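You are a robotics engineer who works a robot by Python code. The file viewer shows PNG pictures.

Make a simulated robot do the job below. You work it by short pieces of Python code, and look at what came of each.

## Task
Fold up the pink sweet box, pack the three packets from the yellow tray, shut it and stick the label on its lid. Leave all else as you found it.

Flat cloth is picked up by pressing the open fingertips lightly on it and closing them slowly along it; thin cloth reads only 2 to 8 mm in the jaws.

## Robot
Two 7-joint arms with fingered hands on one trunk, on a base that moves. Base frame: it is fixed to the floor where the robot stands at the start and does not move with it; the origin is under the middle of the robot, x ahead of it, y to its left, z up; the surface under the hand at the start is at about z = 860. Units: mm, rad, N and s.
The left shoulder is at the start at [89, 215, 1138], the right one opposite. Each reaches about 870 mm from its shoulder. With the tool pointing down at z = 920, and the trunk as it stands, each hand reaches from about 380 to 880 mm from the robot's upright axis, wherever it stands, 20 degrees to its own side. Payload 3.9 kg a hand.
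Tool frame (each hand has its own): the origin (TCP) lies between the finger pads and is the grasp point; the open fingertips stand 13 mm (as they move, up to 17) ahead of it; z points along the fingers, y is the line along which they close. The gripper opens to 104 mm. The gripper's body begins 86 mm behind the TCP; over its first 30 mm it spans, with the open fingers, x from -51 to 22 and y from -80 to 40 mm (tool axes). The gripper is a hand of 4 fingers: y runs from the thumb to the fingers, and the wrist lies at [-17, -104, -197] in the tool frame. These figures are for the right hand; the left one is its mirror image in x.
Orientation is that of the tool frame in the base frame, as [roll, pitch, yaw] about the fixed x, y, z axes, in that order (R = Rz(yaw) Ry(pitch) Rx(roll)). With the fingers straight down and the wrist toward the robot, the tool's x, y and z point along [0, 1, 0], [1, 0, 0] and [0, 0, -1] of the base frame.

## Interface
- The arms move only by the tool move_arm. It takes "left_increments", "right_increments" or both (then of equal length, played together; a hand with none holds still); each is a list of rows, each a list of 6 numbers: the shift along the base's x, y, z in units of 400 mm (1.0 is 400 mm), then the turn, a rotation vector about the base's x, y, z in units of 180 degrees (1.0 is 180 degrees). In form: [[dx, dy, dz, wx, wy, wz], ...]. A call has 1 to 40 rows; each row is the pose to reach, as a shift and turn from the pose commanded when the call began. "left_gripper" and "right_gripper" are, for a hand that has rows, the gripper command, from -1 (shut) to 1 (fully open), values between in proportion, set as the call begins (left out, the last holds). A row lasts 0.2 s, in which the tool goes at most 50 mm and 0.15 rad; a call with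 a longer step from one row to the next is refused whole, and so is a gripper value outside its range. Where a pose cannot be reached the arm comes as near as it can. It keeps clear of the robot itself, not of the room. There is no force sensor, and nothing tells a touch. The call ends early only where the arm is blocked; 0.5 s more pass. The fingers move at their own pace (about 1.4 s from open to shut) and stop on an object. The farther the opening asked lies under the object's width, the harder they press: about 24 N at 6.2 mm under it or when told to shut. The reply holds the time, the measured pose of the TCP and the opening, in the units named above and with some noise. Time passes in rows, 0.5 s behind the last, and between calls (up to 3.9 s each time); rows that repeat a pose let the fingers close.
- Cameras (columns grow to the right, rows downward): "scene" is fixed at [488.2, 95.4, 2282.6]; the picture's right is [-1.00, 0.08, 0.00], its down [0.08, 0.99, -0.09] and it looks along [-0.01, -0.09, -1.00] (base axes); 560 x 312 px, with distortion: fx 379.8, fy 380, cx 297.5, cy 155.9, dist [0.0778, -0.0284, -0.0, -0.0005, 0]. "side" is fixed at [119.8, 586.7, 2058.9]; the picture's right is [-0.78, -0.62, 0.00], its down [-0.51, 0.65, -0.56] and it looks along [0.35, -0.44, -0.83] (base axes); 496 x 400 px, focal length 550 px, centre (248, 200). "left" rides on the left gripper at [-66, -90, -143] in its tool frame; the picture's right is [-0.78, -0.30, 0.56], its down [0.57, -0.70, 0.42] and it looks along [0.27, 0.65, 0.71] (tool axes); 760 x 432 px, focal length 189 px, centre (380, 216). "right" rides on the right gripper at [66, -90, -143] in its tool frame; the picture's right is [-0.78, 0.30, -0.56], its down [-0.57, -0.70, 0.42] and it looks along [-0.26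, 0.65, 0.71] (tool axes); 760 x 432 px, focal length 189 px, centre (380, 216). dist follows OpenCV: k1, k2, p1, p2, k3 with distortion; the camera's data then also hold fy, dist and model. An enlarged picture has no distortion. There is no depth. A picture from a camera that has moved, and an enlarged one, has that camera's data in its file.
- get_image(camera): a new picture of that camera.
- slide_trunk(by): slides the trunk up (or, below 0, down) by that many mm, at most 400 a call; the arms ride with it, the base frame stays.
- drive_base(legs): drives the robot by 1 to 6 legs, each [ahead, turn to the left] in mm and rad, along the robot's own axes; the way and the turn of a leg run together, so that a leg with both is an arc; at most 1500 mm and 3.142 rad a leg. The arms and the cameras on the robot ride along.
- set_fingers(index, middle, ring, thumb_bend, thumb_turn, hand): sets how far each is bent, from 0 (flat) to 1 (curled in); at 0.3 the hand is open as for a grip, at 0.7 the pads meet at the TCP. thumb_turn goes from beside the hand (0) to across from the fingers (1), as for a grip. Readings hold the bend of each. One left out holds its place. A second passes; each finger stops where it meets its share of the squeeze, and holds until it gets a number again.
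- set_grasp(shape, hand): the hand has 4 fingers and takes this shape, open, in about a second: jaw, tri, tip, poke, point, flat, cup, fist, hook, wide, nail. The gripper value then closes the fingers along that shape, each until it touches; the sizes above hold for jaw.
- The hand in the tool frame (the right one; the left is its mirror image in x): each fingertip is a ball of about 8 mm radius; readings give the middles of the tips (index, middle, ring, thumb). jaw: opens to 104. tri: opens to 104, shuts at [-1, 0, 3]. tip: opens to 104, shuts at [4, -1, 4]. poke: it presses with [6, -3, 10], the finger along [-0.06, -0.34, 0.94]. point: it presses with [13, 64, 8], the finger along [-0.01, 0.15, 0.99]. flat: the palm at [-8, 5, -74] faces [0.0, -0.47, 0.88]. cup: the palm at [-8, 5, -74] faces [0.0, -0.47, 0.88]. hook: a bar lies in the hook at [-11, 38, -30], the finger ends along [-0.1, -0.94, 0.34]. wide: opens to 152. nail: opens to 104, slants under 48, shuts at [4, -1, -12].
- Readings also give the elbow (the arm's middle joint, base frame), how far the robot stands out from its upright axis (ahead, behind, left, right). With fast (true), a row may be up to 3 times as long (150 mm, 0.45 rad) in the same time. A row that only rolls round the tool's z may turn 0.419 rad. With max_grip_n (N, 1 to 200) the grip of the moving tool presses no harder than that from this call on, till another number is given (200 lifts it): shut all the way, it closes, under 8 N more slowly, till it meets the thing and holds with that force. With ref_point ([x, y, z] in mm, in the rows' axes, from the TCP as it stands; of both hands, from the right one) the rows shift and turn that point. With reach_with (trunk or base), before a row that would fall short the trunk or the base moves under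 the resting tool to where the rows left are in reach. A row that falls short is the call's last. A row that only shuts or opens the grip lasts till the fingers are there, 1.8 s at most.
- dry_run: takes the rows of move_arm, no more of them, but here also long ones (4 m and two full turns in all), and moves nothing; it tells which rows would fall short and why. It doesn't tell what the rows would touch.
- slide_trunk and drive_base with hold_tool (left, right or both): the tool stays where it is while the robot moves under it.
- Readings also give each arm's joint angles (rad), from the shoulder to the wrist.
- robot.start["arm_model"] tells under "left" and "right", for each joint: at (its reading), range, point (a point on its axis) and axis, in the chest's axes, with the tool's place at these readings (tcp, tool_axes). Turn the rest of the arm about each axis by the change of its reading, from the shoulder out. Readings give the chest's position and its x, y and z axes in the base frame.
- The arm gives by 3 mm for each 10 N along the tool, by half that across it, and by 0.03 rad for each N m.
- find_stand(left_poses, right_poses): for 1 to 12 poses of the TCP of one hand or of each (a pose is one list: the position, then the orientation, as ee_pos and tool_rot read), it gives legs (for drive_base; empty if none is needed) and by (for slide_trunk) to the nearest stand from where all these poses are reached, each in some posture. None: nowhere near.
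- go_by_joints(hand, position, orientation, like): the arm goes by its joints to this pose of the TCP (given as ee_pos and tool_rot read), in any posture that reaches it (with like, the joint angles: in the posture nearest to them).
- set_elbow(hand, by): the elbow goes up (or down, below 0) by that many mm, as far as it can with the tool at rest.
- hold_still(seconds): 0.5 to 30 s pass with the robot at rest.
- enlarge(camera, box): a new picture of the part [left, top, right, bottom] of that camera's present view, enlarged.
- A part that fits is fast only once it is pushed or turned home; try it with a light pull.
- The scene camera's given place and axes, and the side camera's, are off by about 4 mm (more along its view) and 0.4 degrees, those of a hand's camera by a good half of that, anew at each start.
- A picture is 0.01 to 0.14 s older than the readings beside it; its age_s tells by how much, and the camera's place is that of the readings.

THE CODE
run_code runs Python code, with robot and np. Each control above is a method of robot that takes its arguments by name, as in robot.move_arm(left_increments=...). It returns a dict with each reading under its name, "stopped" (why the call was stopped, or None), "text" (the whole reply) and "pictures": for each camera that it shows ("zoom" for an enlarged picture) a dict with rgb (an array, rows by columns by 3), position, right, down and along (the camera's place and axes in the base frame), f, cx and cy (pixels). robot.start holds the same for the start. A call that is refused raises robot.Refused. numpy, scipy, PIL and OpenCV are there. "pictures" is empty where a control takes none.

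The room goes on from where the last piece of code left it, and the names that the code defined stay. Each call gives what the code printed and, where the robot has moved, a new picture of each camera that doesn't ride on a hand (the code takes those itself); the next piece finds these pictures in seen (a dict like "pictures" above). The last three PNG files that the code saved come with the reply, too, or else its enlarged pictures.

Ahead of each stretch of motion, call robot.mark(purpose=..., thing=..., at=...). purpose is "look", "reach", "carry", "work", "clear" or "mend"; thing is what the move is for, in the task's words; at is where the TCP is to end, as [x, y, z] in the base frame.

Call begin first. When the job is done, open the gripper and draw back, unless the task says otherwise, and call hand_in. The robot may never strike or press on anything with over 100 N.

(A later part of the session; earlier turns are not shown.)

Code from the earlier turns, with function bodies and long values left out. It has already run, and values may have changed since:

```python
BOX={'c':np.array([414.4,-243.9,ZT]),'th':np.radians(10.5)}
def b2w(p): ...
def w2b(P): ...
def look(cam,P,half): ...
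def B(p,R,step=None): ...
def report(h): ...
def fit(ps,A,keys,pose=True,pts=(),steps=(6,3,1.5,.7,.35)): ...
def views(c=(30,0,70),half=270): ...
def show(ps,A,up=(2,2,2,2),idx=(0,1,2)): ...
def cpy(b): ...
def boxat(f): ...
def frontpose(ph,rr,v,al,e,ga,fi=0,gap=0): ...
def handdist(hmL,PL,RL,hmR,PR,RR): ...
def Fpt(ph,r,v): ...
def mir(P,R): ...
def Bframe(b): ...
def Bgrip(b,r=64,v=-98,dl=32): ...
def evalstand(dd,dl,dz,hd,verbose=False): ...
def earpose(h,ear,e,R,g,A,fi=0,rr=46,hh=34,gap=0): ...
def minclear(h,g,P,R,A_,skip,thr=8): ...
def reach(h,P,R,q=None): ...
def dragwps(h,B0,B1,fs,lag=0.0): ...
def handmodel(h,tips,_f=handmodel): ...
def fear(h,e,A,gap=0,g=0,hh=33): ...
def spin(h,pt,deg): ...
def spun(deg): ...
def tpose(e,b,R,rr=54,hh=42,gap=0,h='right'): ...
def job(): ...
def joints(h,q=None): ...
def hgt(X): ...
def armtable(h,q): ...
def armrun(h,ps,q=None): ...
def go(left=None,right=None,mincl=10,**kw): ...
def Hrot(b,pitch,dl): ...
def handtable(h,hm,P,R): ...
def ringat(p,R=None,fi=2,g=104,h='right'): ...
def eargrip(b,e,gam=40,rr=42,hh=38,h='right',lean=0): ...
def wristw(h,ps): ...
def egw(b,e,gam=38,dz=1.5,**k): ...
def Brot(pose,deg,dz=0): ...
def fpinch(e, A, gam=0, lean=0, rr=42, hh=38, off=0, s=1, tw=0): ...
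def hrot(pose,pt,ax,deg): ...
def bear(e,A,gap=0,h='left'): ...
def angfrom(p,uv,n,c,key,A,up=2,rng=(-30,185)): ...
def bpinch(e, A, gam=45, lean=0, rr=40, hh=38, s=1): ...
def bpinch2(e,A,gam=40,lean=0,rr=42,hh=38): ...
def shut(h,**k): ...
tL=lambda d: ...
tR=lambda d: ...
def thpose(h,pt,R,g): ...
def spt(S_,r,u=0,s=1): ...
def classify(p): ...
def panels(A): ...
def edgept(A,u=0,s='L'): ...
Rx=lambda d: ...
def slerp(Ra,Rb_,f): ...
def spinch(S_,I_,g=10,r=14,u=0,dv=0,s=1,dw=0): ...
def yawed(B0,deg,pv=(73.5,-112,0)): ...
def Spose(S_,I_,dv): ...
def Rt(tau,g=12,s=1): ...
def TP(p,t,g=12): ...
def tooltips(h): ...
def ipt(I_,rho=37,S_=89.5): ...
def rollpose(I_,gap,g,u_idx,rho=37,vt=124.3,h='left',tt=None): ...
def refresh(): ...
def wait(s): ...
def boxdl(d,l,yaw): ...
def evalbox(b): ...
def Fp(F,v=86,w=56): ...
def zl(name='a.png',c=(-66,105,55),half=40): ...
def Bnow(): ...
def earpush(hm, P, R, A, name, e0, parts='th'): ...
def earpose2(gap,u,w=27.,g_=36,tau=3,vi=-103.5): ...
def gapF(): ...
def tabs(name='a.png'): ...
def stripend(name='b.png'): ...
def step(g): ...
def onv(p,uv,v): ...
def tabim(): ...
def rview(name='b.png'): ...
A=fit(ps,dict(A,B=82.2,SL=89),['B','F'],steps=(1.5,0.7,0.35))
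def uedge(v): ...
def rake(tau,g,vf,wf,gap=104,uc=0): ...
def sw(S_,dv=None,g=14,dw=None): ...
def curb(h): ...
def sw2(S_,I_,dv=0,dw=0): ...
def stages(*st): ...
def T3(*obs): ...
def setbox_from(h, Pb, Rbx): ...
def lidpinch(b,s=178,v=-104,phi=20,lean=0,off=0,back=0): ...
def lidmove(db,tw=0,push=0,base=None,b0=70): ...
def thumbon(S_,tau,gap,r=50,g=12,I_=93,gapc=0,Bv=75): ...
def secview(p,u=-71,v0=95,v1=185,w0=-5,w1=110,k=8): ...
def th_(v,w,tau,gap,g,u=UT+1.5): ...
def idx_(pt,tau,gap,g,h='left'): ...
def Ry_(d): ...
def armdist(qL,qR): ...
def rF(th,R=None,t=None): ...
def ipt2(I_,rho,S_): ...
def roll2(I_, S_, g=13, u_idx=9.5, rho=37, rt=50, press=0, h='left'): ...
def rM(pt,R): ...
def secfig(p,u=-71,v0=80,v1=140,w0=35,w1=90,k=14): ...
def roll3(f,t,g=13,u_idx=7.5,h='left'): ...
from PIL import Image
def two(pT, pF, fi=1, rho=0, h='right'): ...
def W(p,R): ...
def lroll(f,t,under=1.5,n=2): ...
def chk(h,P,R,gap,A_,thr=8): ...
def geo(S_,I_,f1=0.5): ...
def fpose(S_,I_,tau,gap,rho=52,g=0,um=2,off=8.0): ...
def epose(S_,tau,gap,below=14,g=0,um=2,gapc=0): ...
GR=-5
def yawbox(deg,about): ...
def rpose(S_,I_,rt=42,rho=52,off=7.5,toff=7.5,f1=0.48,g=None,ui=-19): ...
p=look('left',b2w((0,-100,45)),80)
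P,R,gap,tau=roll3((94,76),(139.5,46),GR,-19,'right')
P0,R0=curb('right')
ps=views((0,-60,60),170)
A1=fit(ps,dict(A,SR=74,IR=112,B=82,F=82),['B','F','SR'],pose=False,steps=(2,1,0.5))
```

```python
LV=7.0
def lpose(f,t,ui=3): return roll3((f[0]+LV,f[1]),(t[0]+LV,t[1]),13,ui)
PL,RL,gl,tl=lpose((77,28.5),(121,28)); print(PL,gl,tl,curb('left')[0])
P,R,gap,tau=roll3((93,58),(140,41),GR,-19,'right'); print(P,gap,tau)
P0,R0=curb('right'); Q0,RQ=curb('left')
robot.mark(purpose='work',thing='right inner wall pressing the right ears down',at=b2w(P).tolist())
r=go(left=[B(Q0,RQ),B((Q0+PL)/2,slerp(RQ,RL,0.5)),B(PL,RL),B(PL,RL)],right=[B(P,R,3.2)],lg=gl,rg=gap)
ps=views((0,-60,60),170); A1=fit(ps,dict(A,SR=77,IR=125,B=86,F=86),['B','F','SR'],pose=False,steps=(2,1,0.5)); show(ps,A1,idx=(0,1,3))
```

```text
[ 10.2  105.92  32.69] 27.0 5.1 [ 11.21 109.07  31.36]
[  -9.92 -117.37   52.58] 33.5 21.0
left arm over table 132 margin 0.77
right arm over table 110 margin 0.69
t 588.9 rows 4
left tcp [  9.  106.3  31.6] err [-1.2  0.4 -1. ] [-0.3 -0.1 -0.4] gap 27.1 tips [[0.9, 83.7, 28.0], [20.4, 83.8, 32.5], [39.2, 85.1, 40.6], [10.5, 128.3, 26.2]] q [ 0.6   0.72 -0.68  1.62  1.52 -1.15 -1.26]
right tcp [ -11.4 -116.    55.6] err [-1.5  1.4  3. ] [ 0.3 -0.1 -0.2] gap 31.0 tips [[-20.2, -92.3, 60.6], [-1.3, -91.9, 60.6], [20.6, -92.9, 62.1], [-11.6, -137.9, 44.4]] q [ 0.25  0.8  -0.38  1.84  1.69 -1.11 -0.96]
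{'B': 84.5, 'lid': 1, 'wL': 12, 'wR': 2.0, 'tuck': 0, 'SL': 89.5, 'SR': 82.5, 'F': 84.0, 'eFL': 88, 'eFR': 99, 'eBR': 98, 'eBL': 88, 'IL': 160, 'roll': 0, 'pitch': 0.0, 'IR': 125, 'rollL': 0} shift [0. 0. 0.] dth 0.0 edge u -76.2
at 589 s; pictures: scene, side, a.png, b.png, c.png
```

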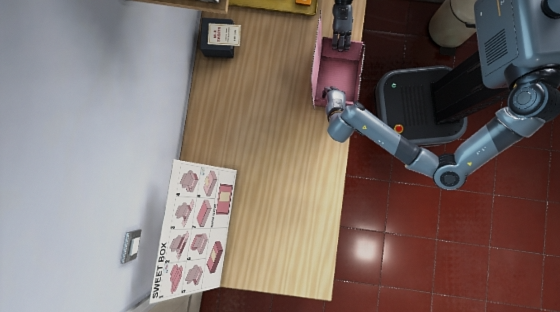

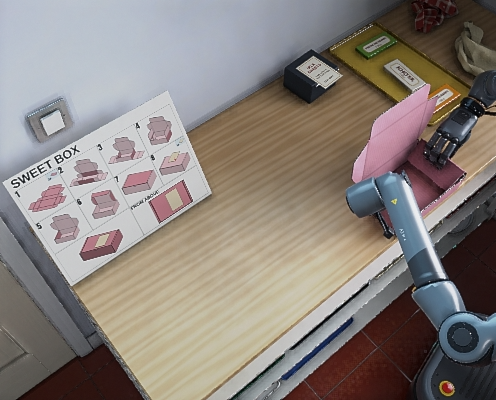

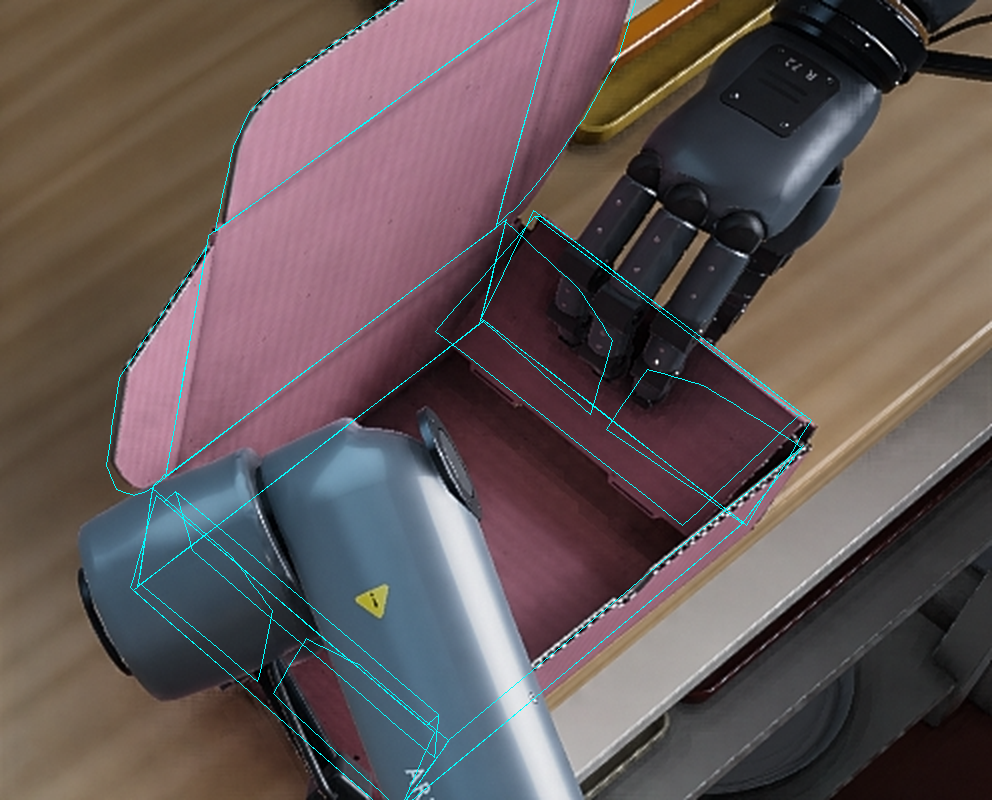

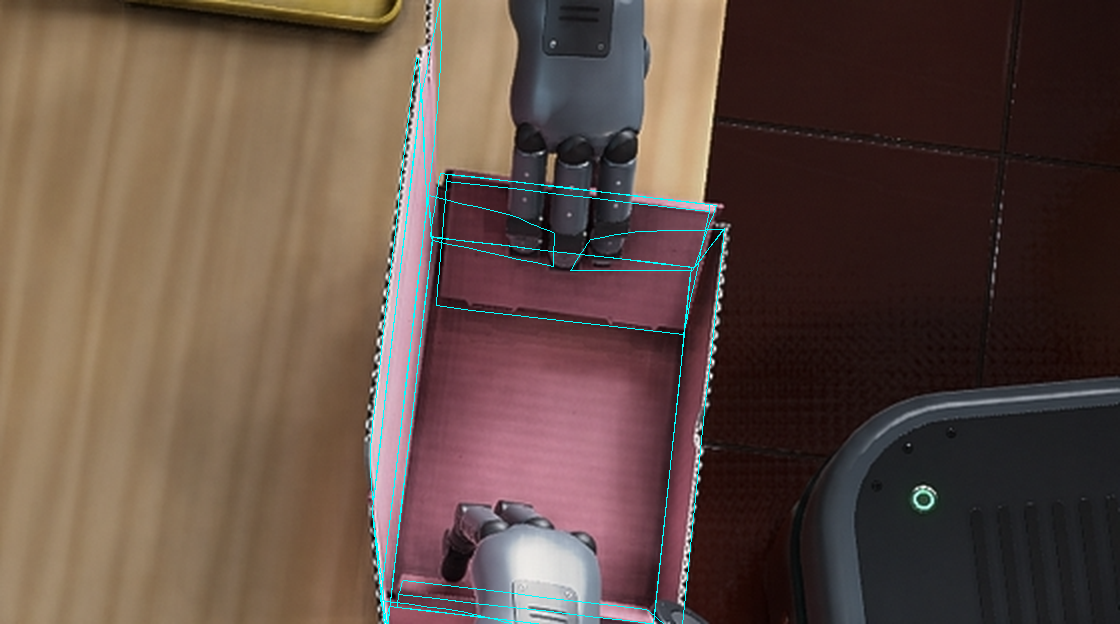

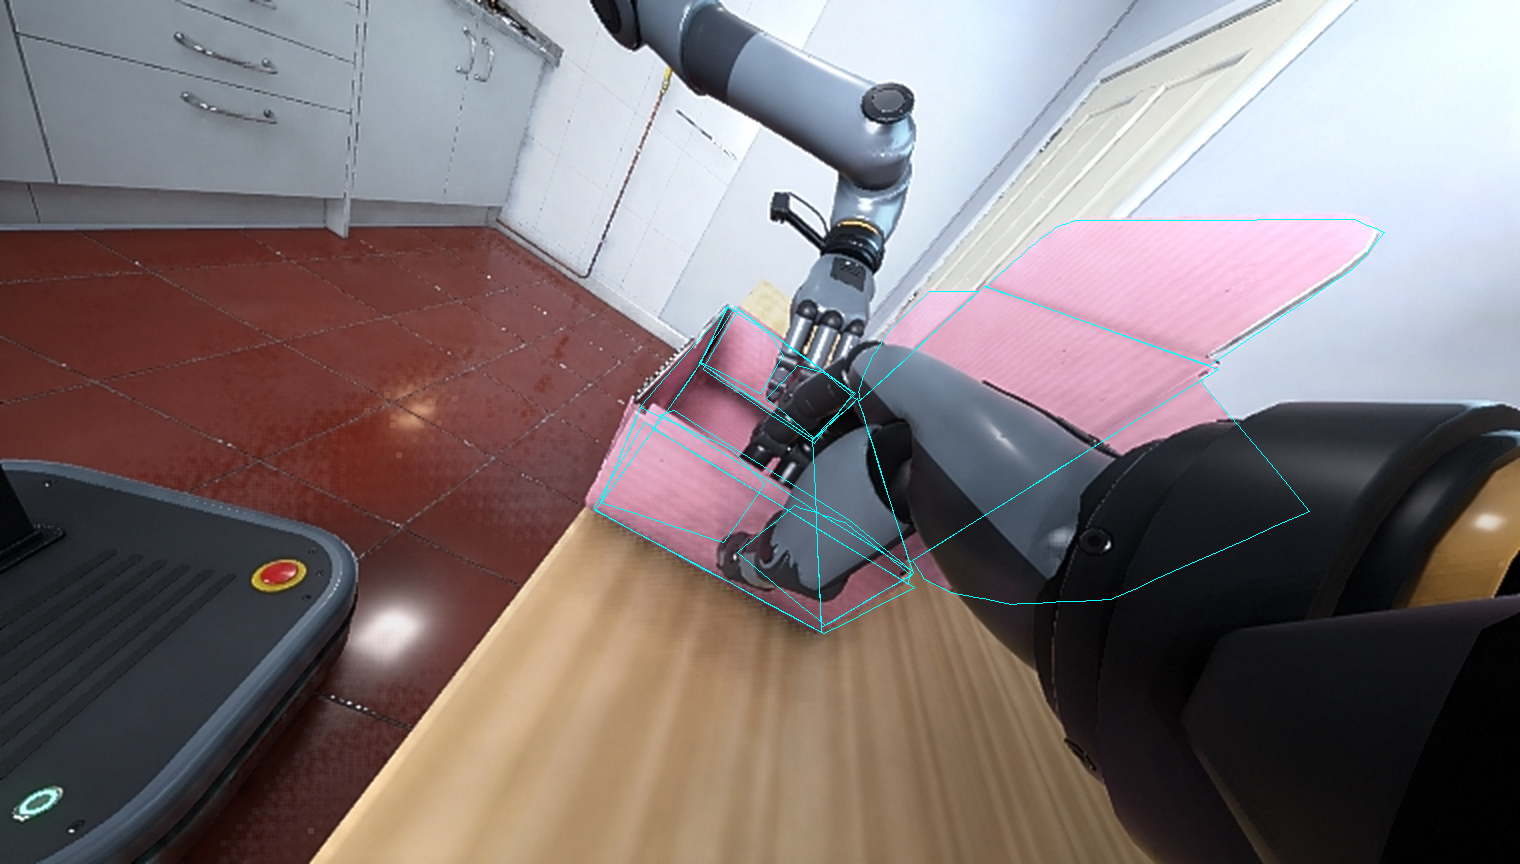

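```python
B0=cpy(BOX); A1=fit(ps,dict(A,SR=80,IR=132,B=85,F=86,IL=155),['B','F','SR'],pose=True,steps=(1.5,0.7,0.35)); show(ps,A1,idx=(0,2))
p=look('right',b2w((-40,100,20)),45); Image.fromarray(p['rgb']).resize((1520,864)).save('c.png'); report('left'); report('right')
```

```text
{'B': 84.7, 'lid': 1, 'wL': 12, 'wR': 2.0, 'tuck': 0, 'SL': 89.5, 'SR': 84.0, 'F': 84.0, 'eFL': 88, 'eFR': 99, 'eBR': 98, 'eBL': 88, 'IL': 155, 'roll': 0, 'pitch': 0.0, 'IR': 132, 'rollL': 0} shift [-0.7 -1.4  0. ] dth -0.54 edge u -75.5
left tcp [  8.7 107.8  31.6] err [-1.2  0.3 -1. ] [-0.3 -0.1 -0.4] gap 27.1 tips [[0.8, 85.1, 28.0], [20.3, 85.4, 32.5], [39.1, 86.9, 40.6], [9.9, 129.9, 26.2]] q [ 0.6   0.72 -0.68  1.62  1.52 -1.15 -1.26]
right tcp [  -9.6 -114.6   55.6] err [-1.5  1.4  3. ] [ 0.3 -0.1 -0.2] gap 31.0 tips [[-18.6, -91.0, 60.6], [0.2, -90.5, 60.6], [22.2, -91.3, 62.1], [-9.6, -136.6, 44.4]] q [ 0.25  0.8  -0.38  1.84  1.69 -1.11 -0.96]
at 589 s; pictures: a.png, b.png, c.png
```

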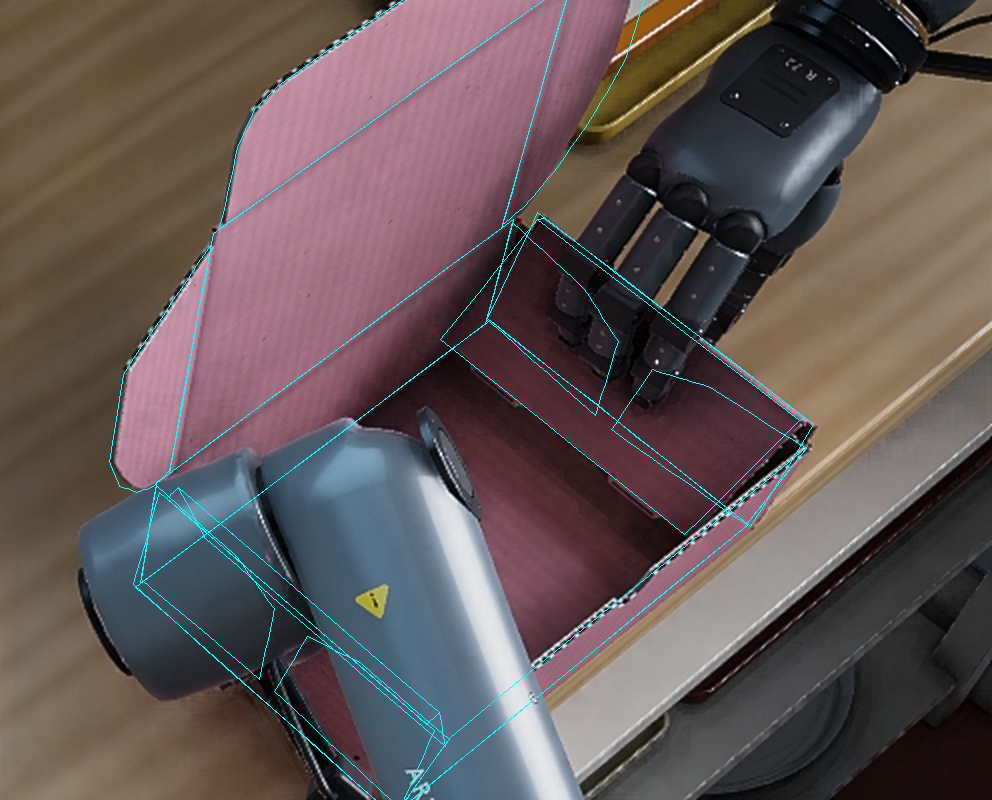

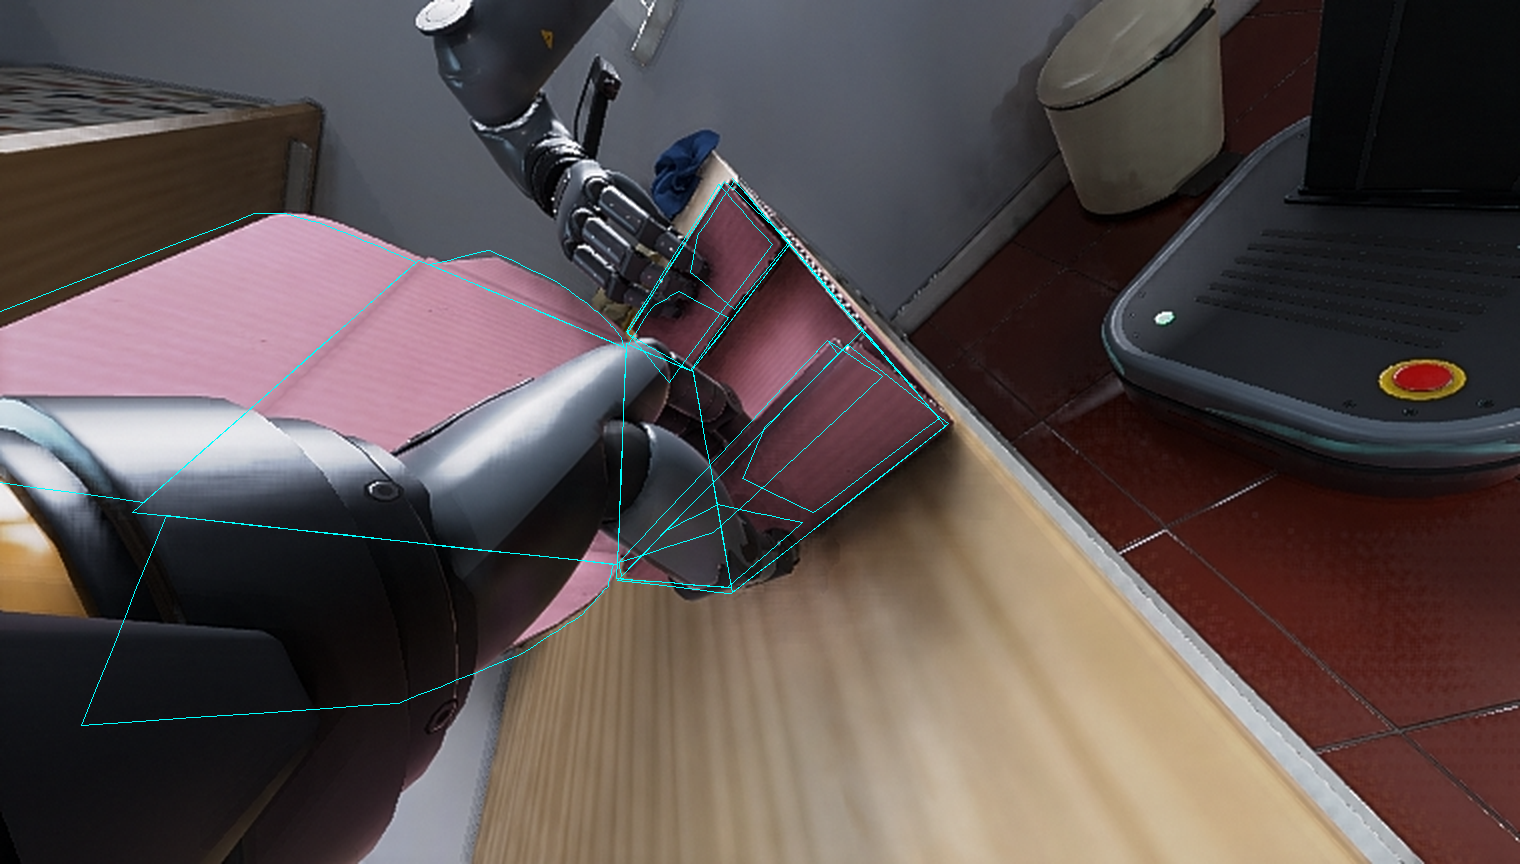

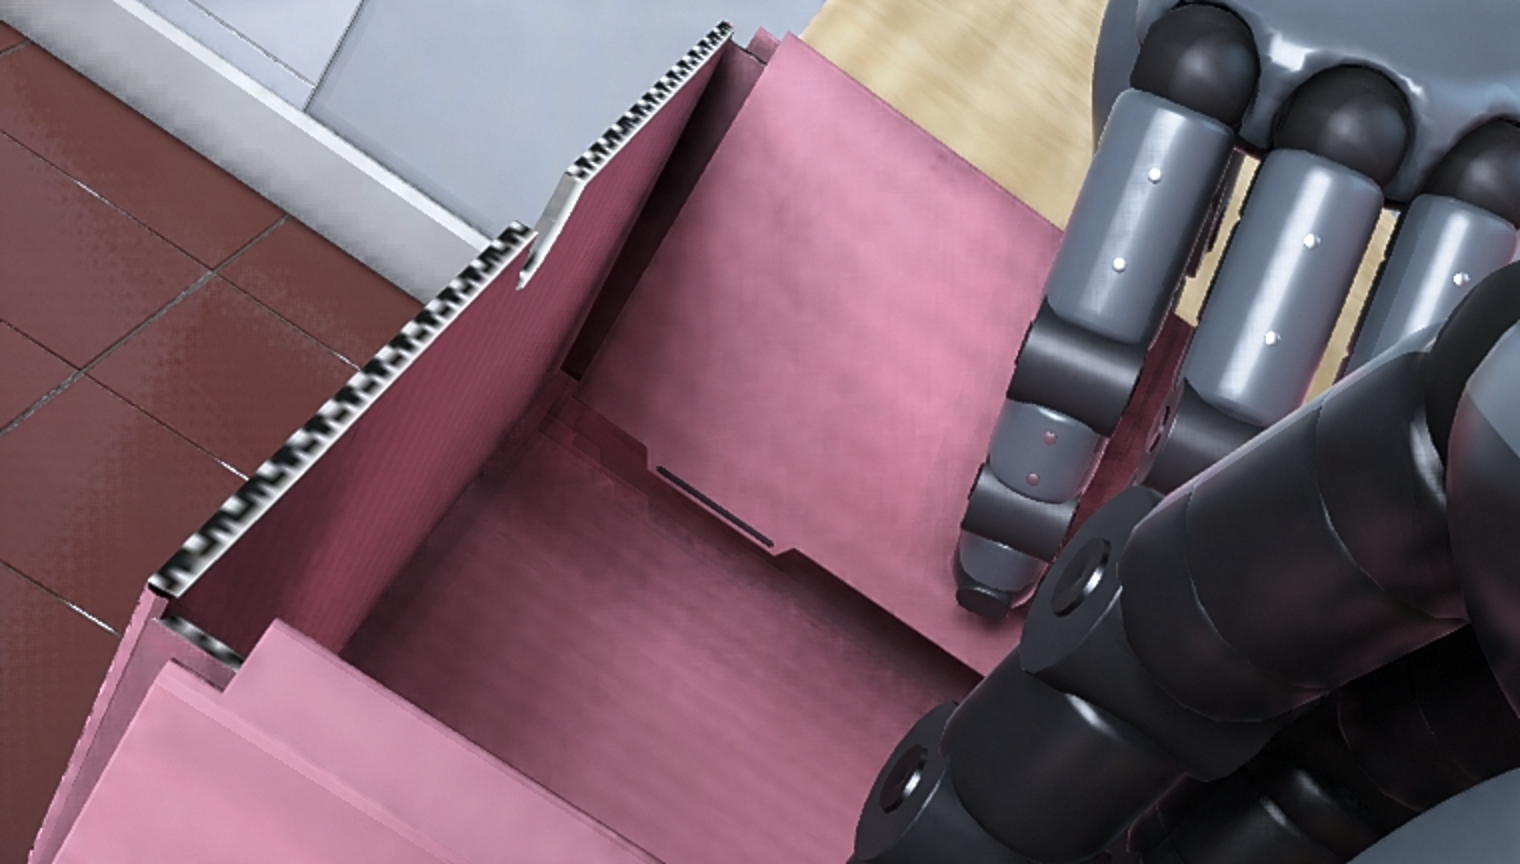

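```python
LV=5.0
P,R,gap,tau=roll3((93.5,51.5),(137,38),GR,-19,'right'); print(P,gap,tau,curb('right')[0])
PL,RL,gl,tl=lpose((85,25),(121,28)); print(PL,gl,tl,curb('left')[0])
Q0,RQ=curb('left')
robot.mark(purpose='work',thing='left inner wall of the box',at=b2w(PL).tolist())
r=go(left=[B(Q0,RQ),B((Q0+PL)/2,slerp(RQ,RL,0.5)),B(PL,RL)],right=[B(P,R,2.5)],lg=gl-1,rg=gap)
ps=views((0,-60,60),170); A1=fit(ps,dict(A,SR=82,IR=138,B=85,F=85),['B','F'],pose=False,steps=(1,0.5)); show(ps,A1,idx=(0,2))
p=look('right',b2w((-40,100,20)),45); Image.fromarray(p['rgb']).resize((1520,864)).save('c.png')
```

```text
[ -10.15 -115.95   47.88] 29.0 18.3 [  -8.13 -116.03   52.58]
[  9.82 107.5   30.85] 19.0 0.3 [  9.9  107.43  32.69]
left arm over table 132 margin 0.86
right arm over table 138 margin 0.67
t 590.0 rows 3
left tcp [  9.1 107.   30.3] err [-0.7 -0.5 -0.5] [-0.1  0.1  0.1] gap 15.5 tips [[1.9, 95.2, 26.1], [20.9, 92.9, 31.4], [38.7, 92.9, 37.7], [8.6, 116.3, 30.1]] q [ 0.63  0.72 -0.72  1.65  1.44 -1.15 -1.19]
right tcp [ -10.  -115.    47.3] err [ 0.2  0.9 -0.5] [-0.1 -0.1 -0.1] gap 27.9 tips [[-19.5, -92.7, 50.8], [1.1, -91.4, 49.9], [20.7, -92.5, 50.9], [-10.0, -137.3, 37.3]] q [ 0.26  0.8  -0.41  1.85  1.63 -1.1  -0.91]
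{'B': 83.5, 'lid': 1, 'wL': 12, 'wR': 2.0, 'tuck': 0, 'SL': 89.5, 'SR': 82, 'F': 83.0, 'eFL': 88, 'eFR': 99, 'eBR': 98, 'eBL': 88, 'IL': 160, 'roll': 0, 'pitch': 0.0, 'IR': 138, 'rollL': 0} shift [0. 0. 0.] dth 0.0 edge u -75.5
at 590 s; pictures: scene, side, a.png, b.png, c.png
```

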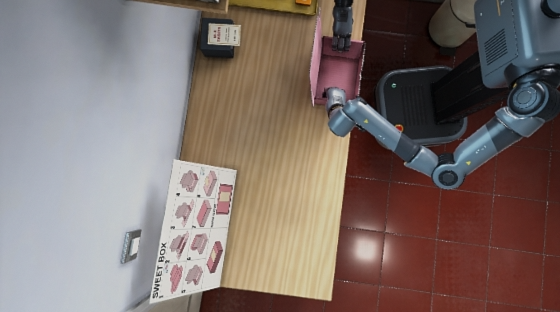

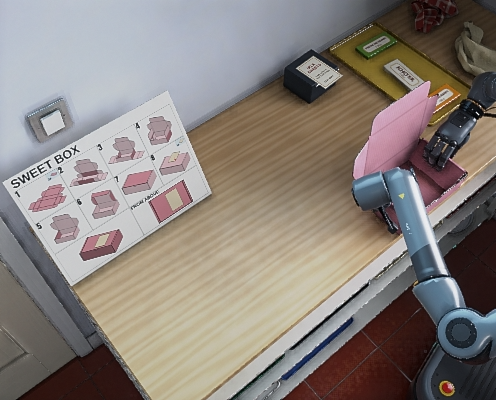

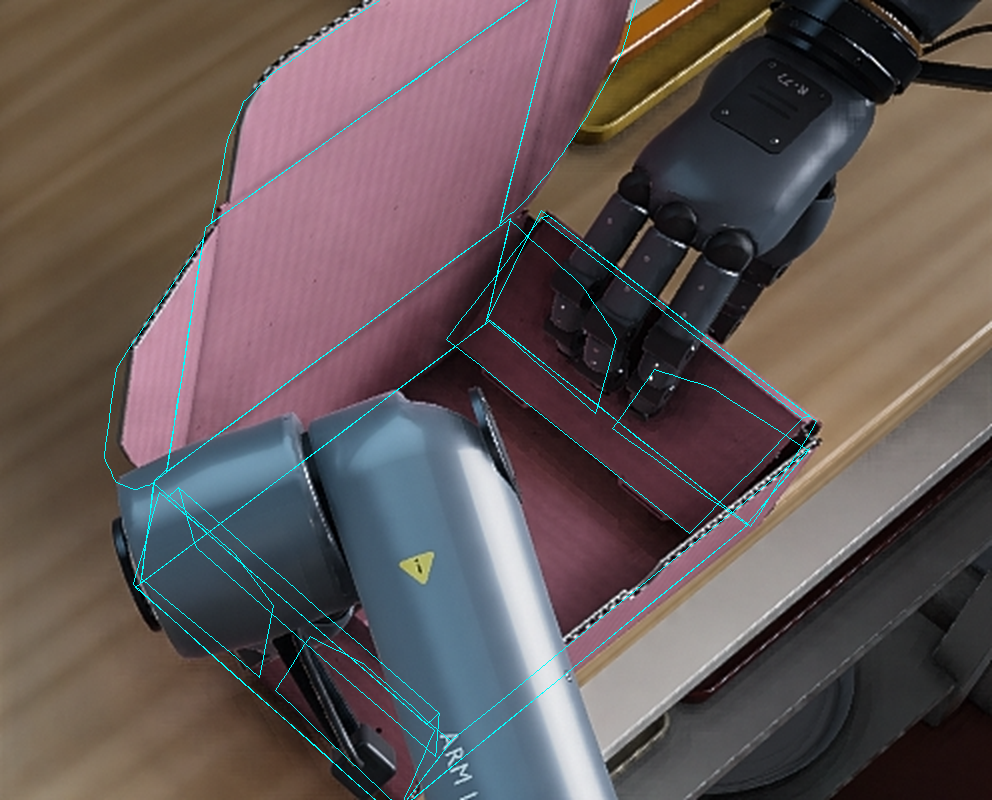

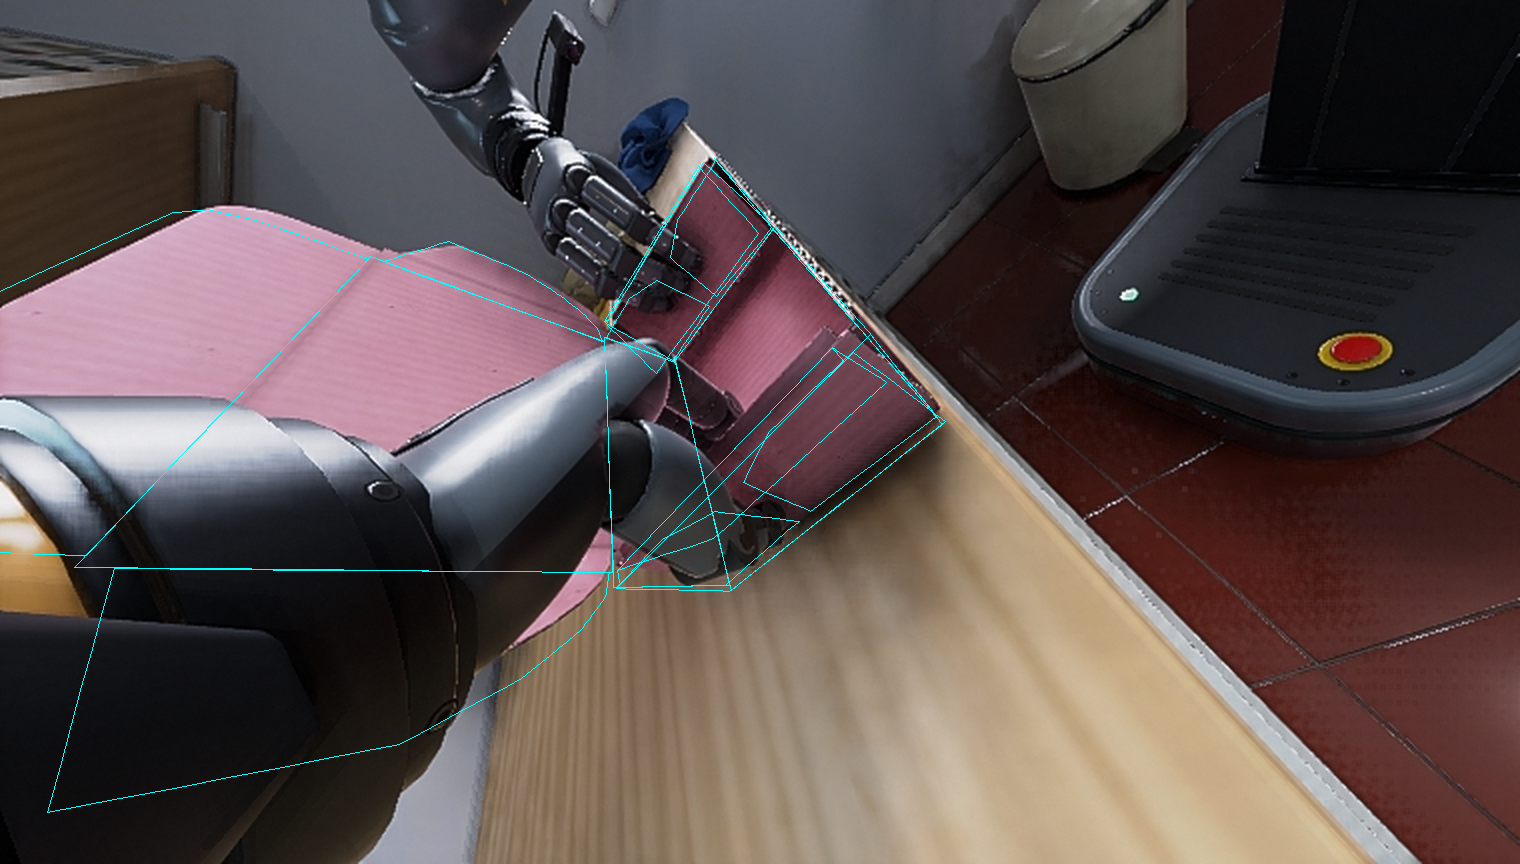

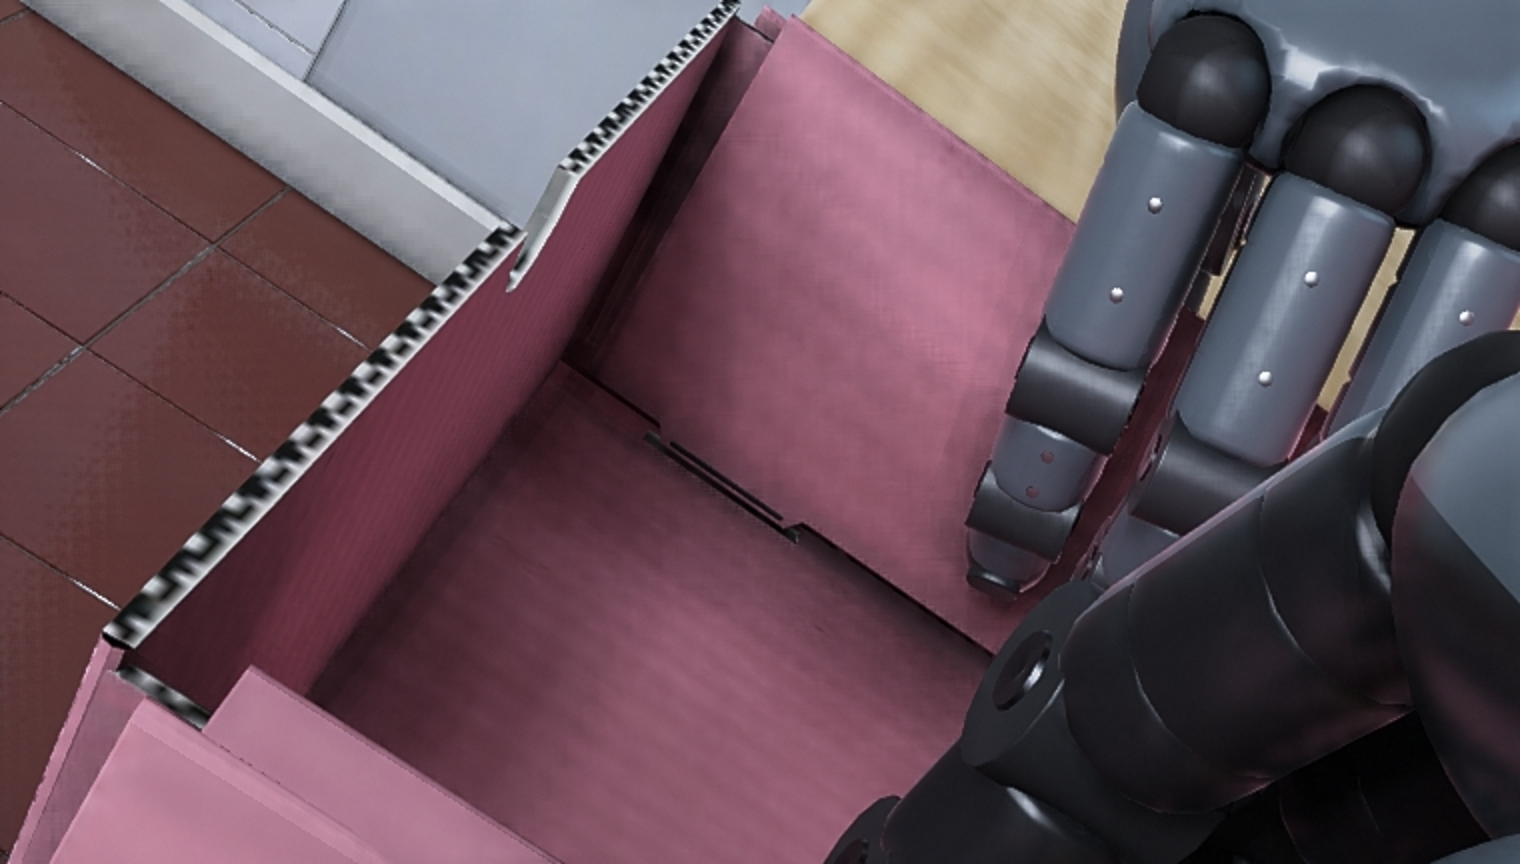

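```python
BOX['c']=b2w((0,-5,0)); A1=fit(ps,dict(A,SR=85,IR=138,B=83.5,F=83,IL=180),['B','F','SR'],pose=True,steps=(1.5,0.7,0.35)); report('left'); report('right')
P,R,gap,tau=roll3((100,79),(147,50),GR,-19,'right'); print(P,gap,tau)
P0,R0=curb('right'); Pm,Rm_,gm,_=roll3((89,72),(140,46),GR,-19,'right')
robot.mark(purpose='work',thing='right inner wall pressing the right ears down',at=b2w(P).tolist())
r=go(right=[B(Pm,Rm_,7),B(P,R,5)],rg=gap)
ps=views((0,-60,60),170); A1=fit(ps,dict(A,SR=70,IR=110,B=83,F=83,IL=180),['B','F','SR'],pose=False,steps=(2,1,0.5)); show(ps,A1,idx=(0,1,3)); report('left')
```

```text
{'B': 83.5, 'lid': 1, 'wL': 12, 'wR': 2.0, 'tuck': 0, 'SL': 89.5, 'SR': 88.3, 'F': 83.0, 'eFL': 88, 'eFR': 99, 'eBR': 98, 'eBL': 88, 'IL': 180, 'roll': 0, 'pitch': 0.0, 'IR': 138, 'rollL': 0} shift [ 0.7 -3.   0. ] dth -0.08 edge u -76.1
left tcp [  8.3 115.1  30.3] err [-0.7 -0.5 -0.5] [-0.1  0.1  0.1] gap 15.5 tips [[1.1, 103.2, 26.1], [20.1, 100.9, 31.4], [37.8, 101.0, 37.7], [7.8, 124.4, 30.1]] q [ 0.63  0.72 -0.72  1.65  1.44 -1.15 -1.19]
right tcp [ -10.5 -107.    47.3] err [ 0.2  0.9 -0.5] [-0.1 -0.1 -0.1] gap 27.9 tips [[-20.1, -84.7, 50.8], [0.6, -83.3, 49.9], [20.2, -84.4, 50.9], [-10.5, -129.3, 37.3]] q [ 0.26  0.8  -0.41  1.85  1.63 -1.1  -0.91]
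[  -9.66 -124.87   67.41] 38.5 32.7
right arm over table 111 margin 0.67
t 591.7 rows 6
right tcp [ -10.  -125.9   68.1] err [-0.3 -1.   0.6] [-0.1  0.1 -0.4] gap 39.5 tips [[-18.5, -101.7, 79.7], [0.3, -101.2, 78.9], [22.3, -102.0, 80.2], [-10.7, -148.1, 50.5]] q [ 0.16  0.76 -0.22  1.78  1.89 -1.16 -1.16]
{'B': 83.0, 'lid': 1, 'wL': 12, 'wR': 2.0, 'tuck': 0, 'SL': 89.5, 'SR': 74.0, 'F': 83.0, 'eFL': 88, 'eFR': 99, 'eBR': 98, 'eBL': 88, 'IL': 180, 'roll': 0, 'pitch': 0.0, 'IR': 110, 'rollL': 0} shift [0. 0. 0.] dth 0.0 edge u -76.1
left tcp [  8.  115.   30.3] err [-1.  -0.5 -0.5] [-0.1  0.1  0.1] gap 19.3 tips [[0.8, 97.2, 24.7], [19.0, 98.0, 28.8], [38.9, 99.3, 36.8], [9.0, 132.9, 27.6]] q [ 0.63  0.72 -0.72  1.65  1.44 -1.15 -1.19]
at 592 s; pictures: scene, side, a.png, b.png, c.png
```

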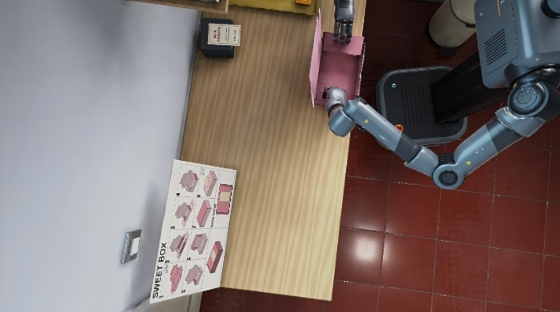

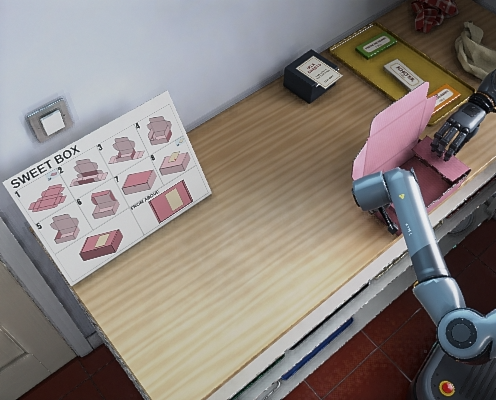

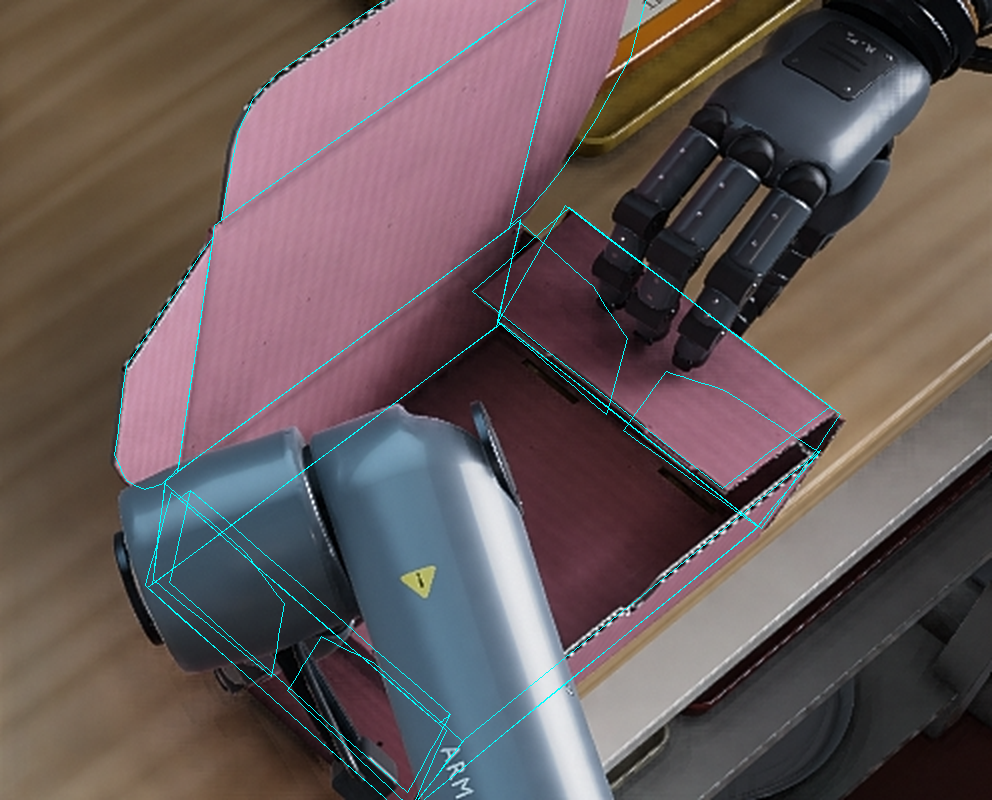

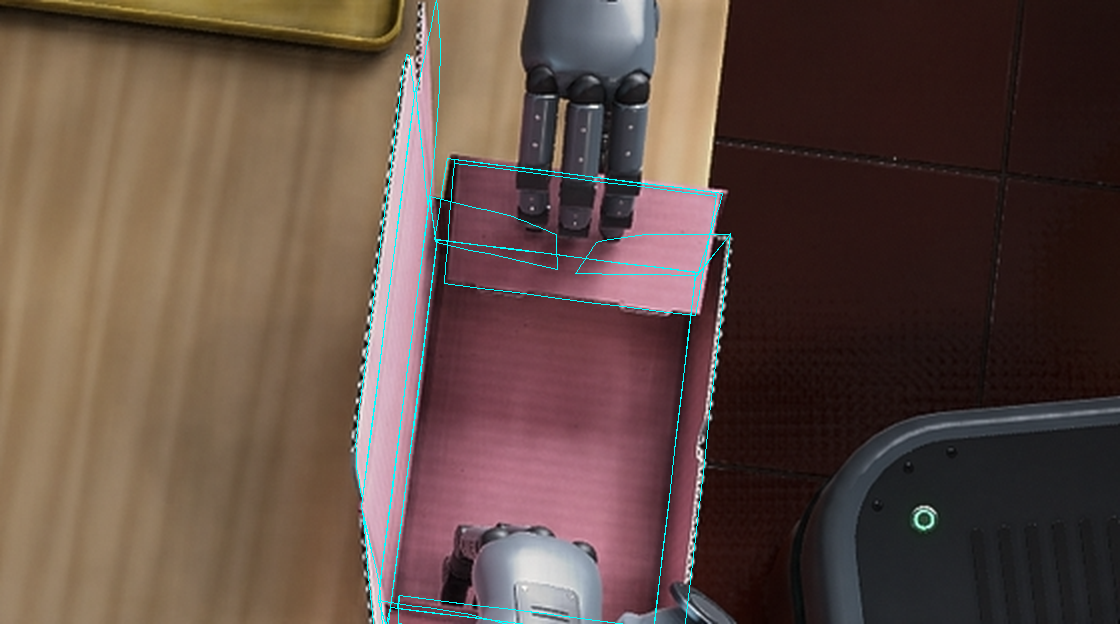

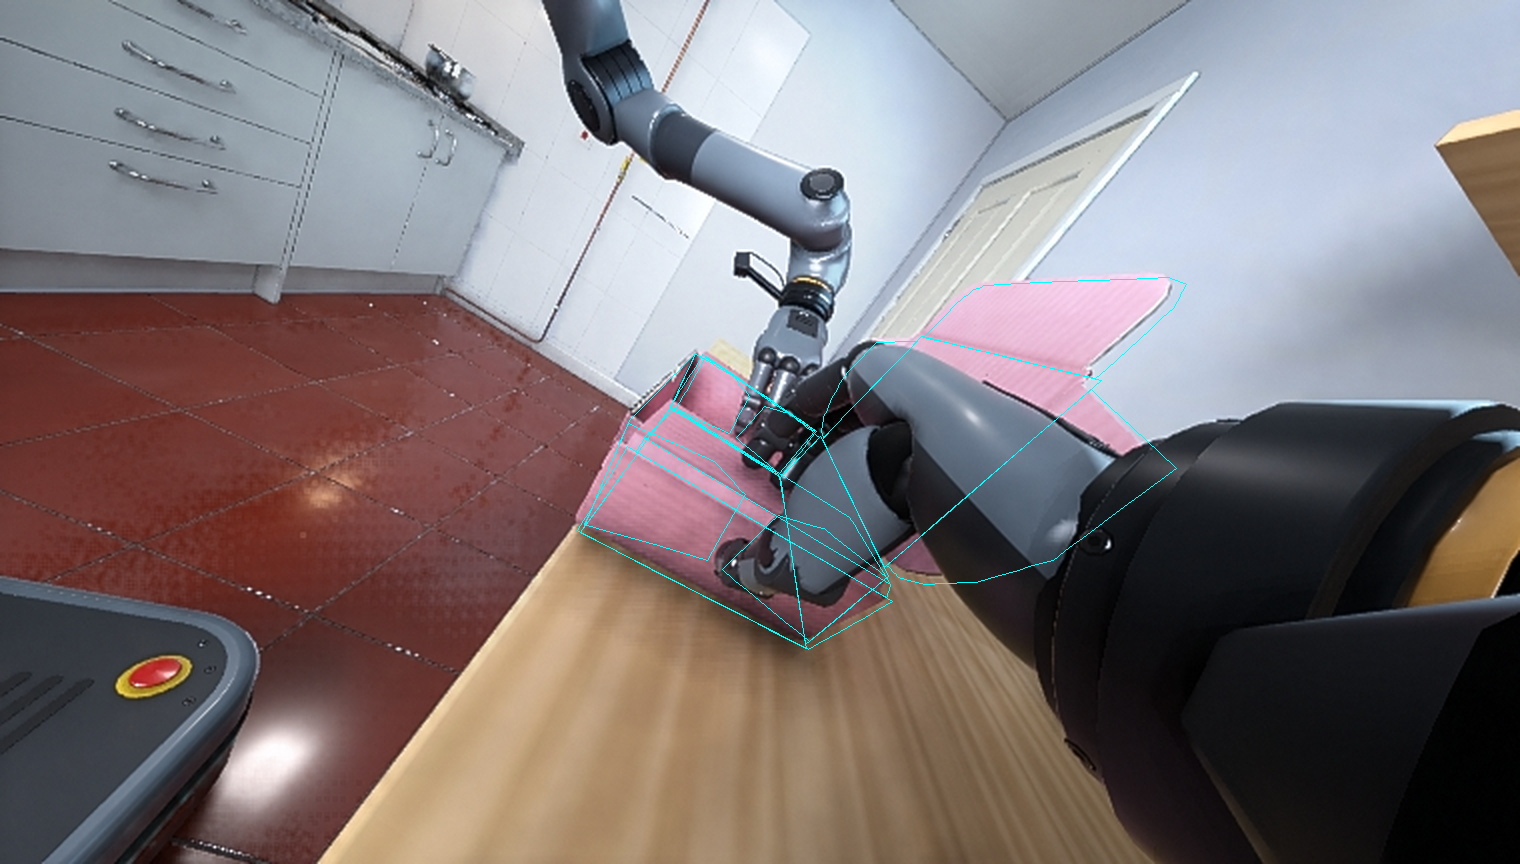

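```python
P0,R0=curb('right'); r=go(right=[B(P0+[0,-2.5,-18],R0,5)])
ps=views((0,-60,60),170); A1=fit(ps,dict(A,SR=74,IR=122,B=87,F=87,IL=168),['B','F','SR'],pose=False,steps=(2,1,0.5)); show(ps,A1,idx=(0,2)); report('left')
p=look('right',b2w((-40,100,20)),45); Image.fromarray(p['rgb']).resize((1520,864)).save('c.png')
```

```text
right arm over table 93 margin 0.75
t 593.1 rows 4
right tcp [  -9.3 -126.8   59.9] err [ 0.3  0.6 10.5] [ 1.4 -0.7 -0.5] gap 40.2 tips [[-18.3, -100.6, 72.5], [1.2, -97.3, 73.6], [21.9, -101.2, 75.4], [-9.9, -148.5, 41.7]] q [ 0.15  0.75 -0.23  1.75  1.92 -1.15 -1.22]
{'B': 85.5, 'lid': 1, 'wL': 12, 'wR': 2.0, 'tuck': 0, 'SL': 89.5, 'SR': 79.0, 'F': 84.0, 'eFL': 88, 'eFR': 99, 'eBR': 98, 'eBL': 88, 'IL': 168, 'roll': 0, 'pitch': 0.0, 'IR': 122, 'rollL': 0} shift [0. 0. 0.] dth 0.0 edge u -76.1
left tcp [  7.  115.8  30.8] err [-2.   0.3 -0. ] [-0.1 -0.1  0.4] gap 18.0 tips [[0.0, 98.9, 24.8], [19.1, 99.5, 30.1], [37.9, 100.2, 37.3], [7.9, 133.7, 28.1]] q [ 0.63  0.72 -0.72  1.65  1.44 -1.15 -1.19]
at 593 s; pictures: scene, side, a.png, b.png, c.png
```

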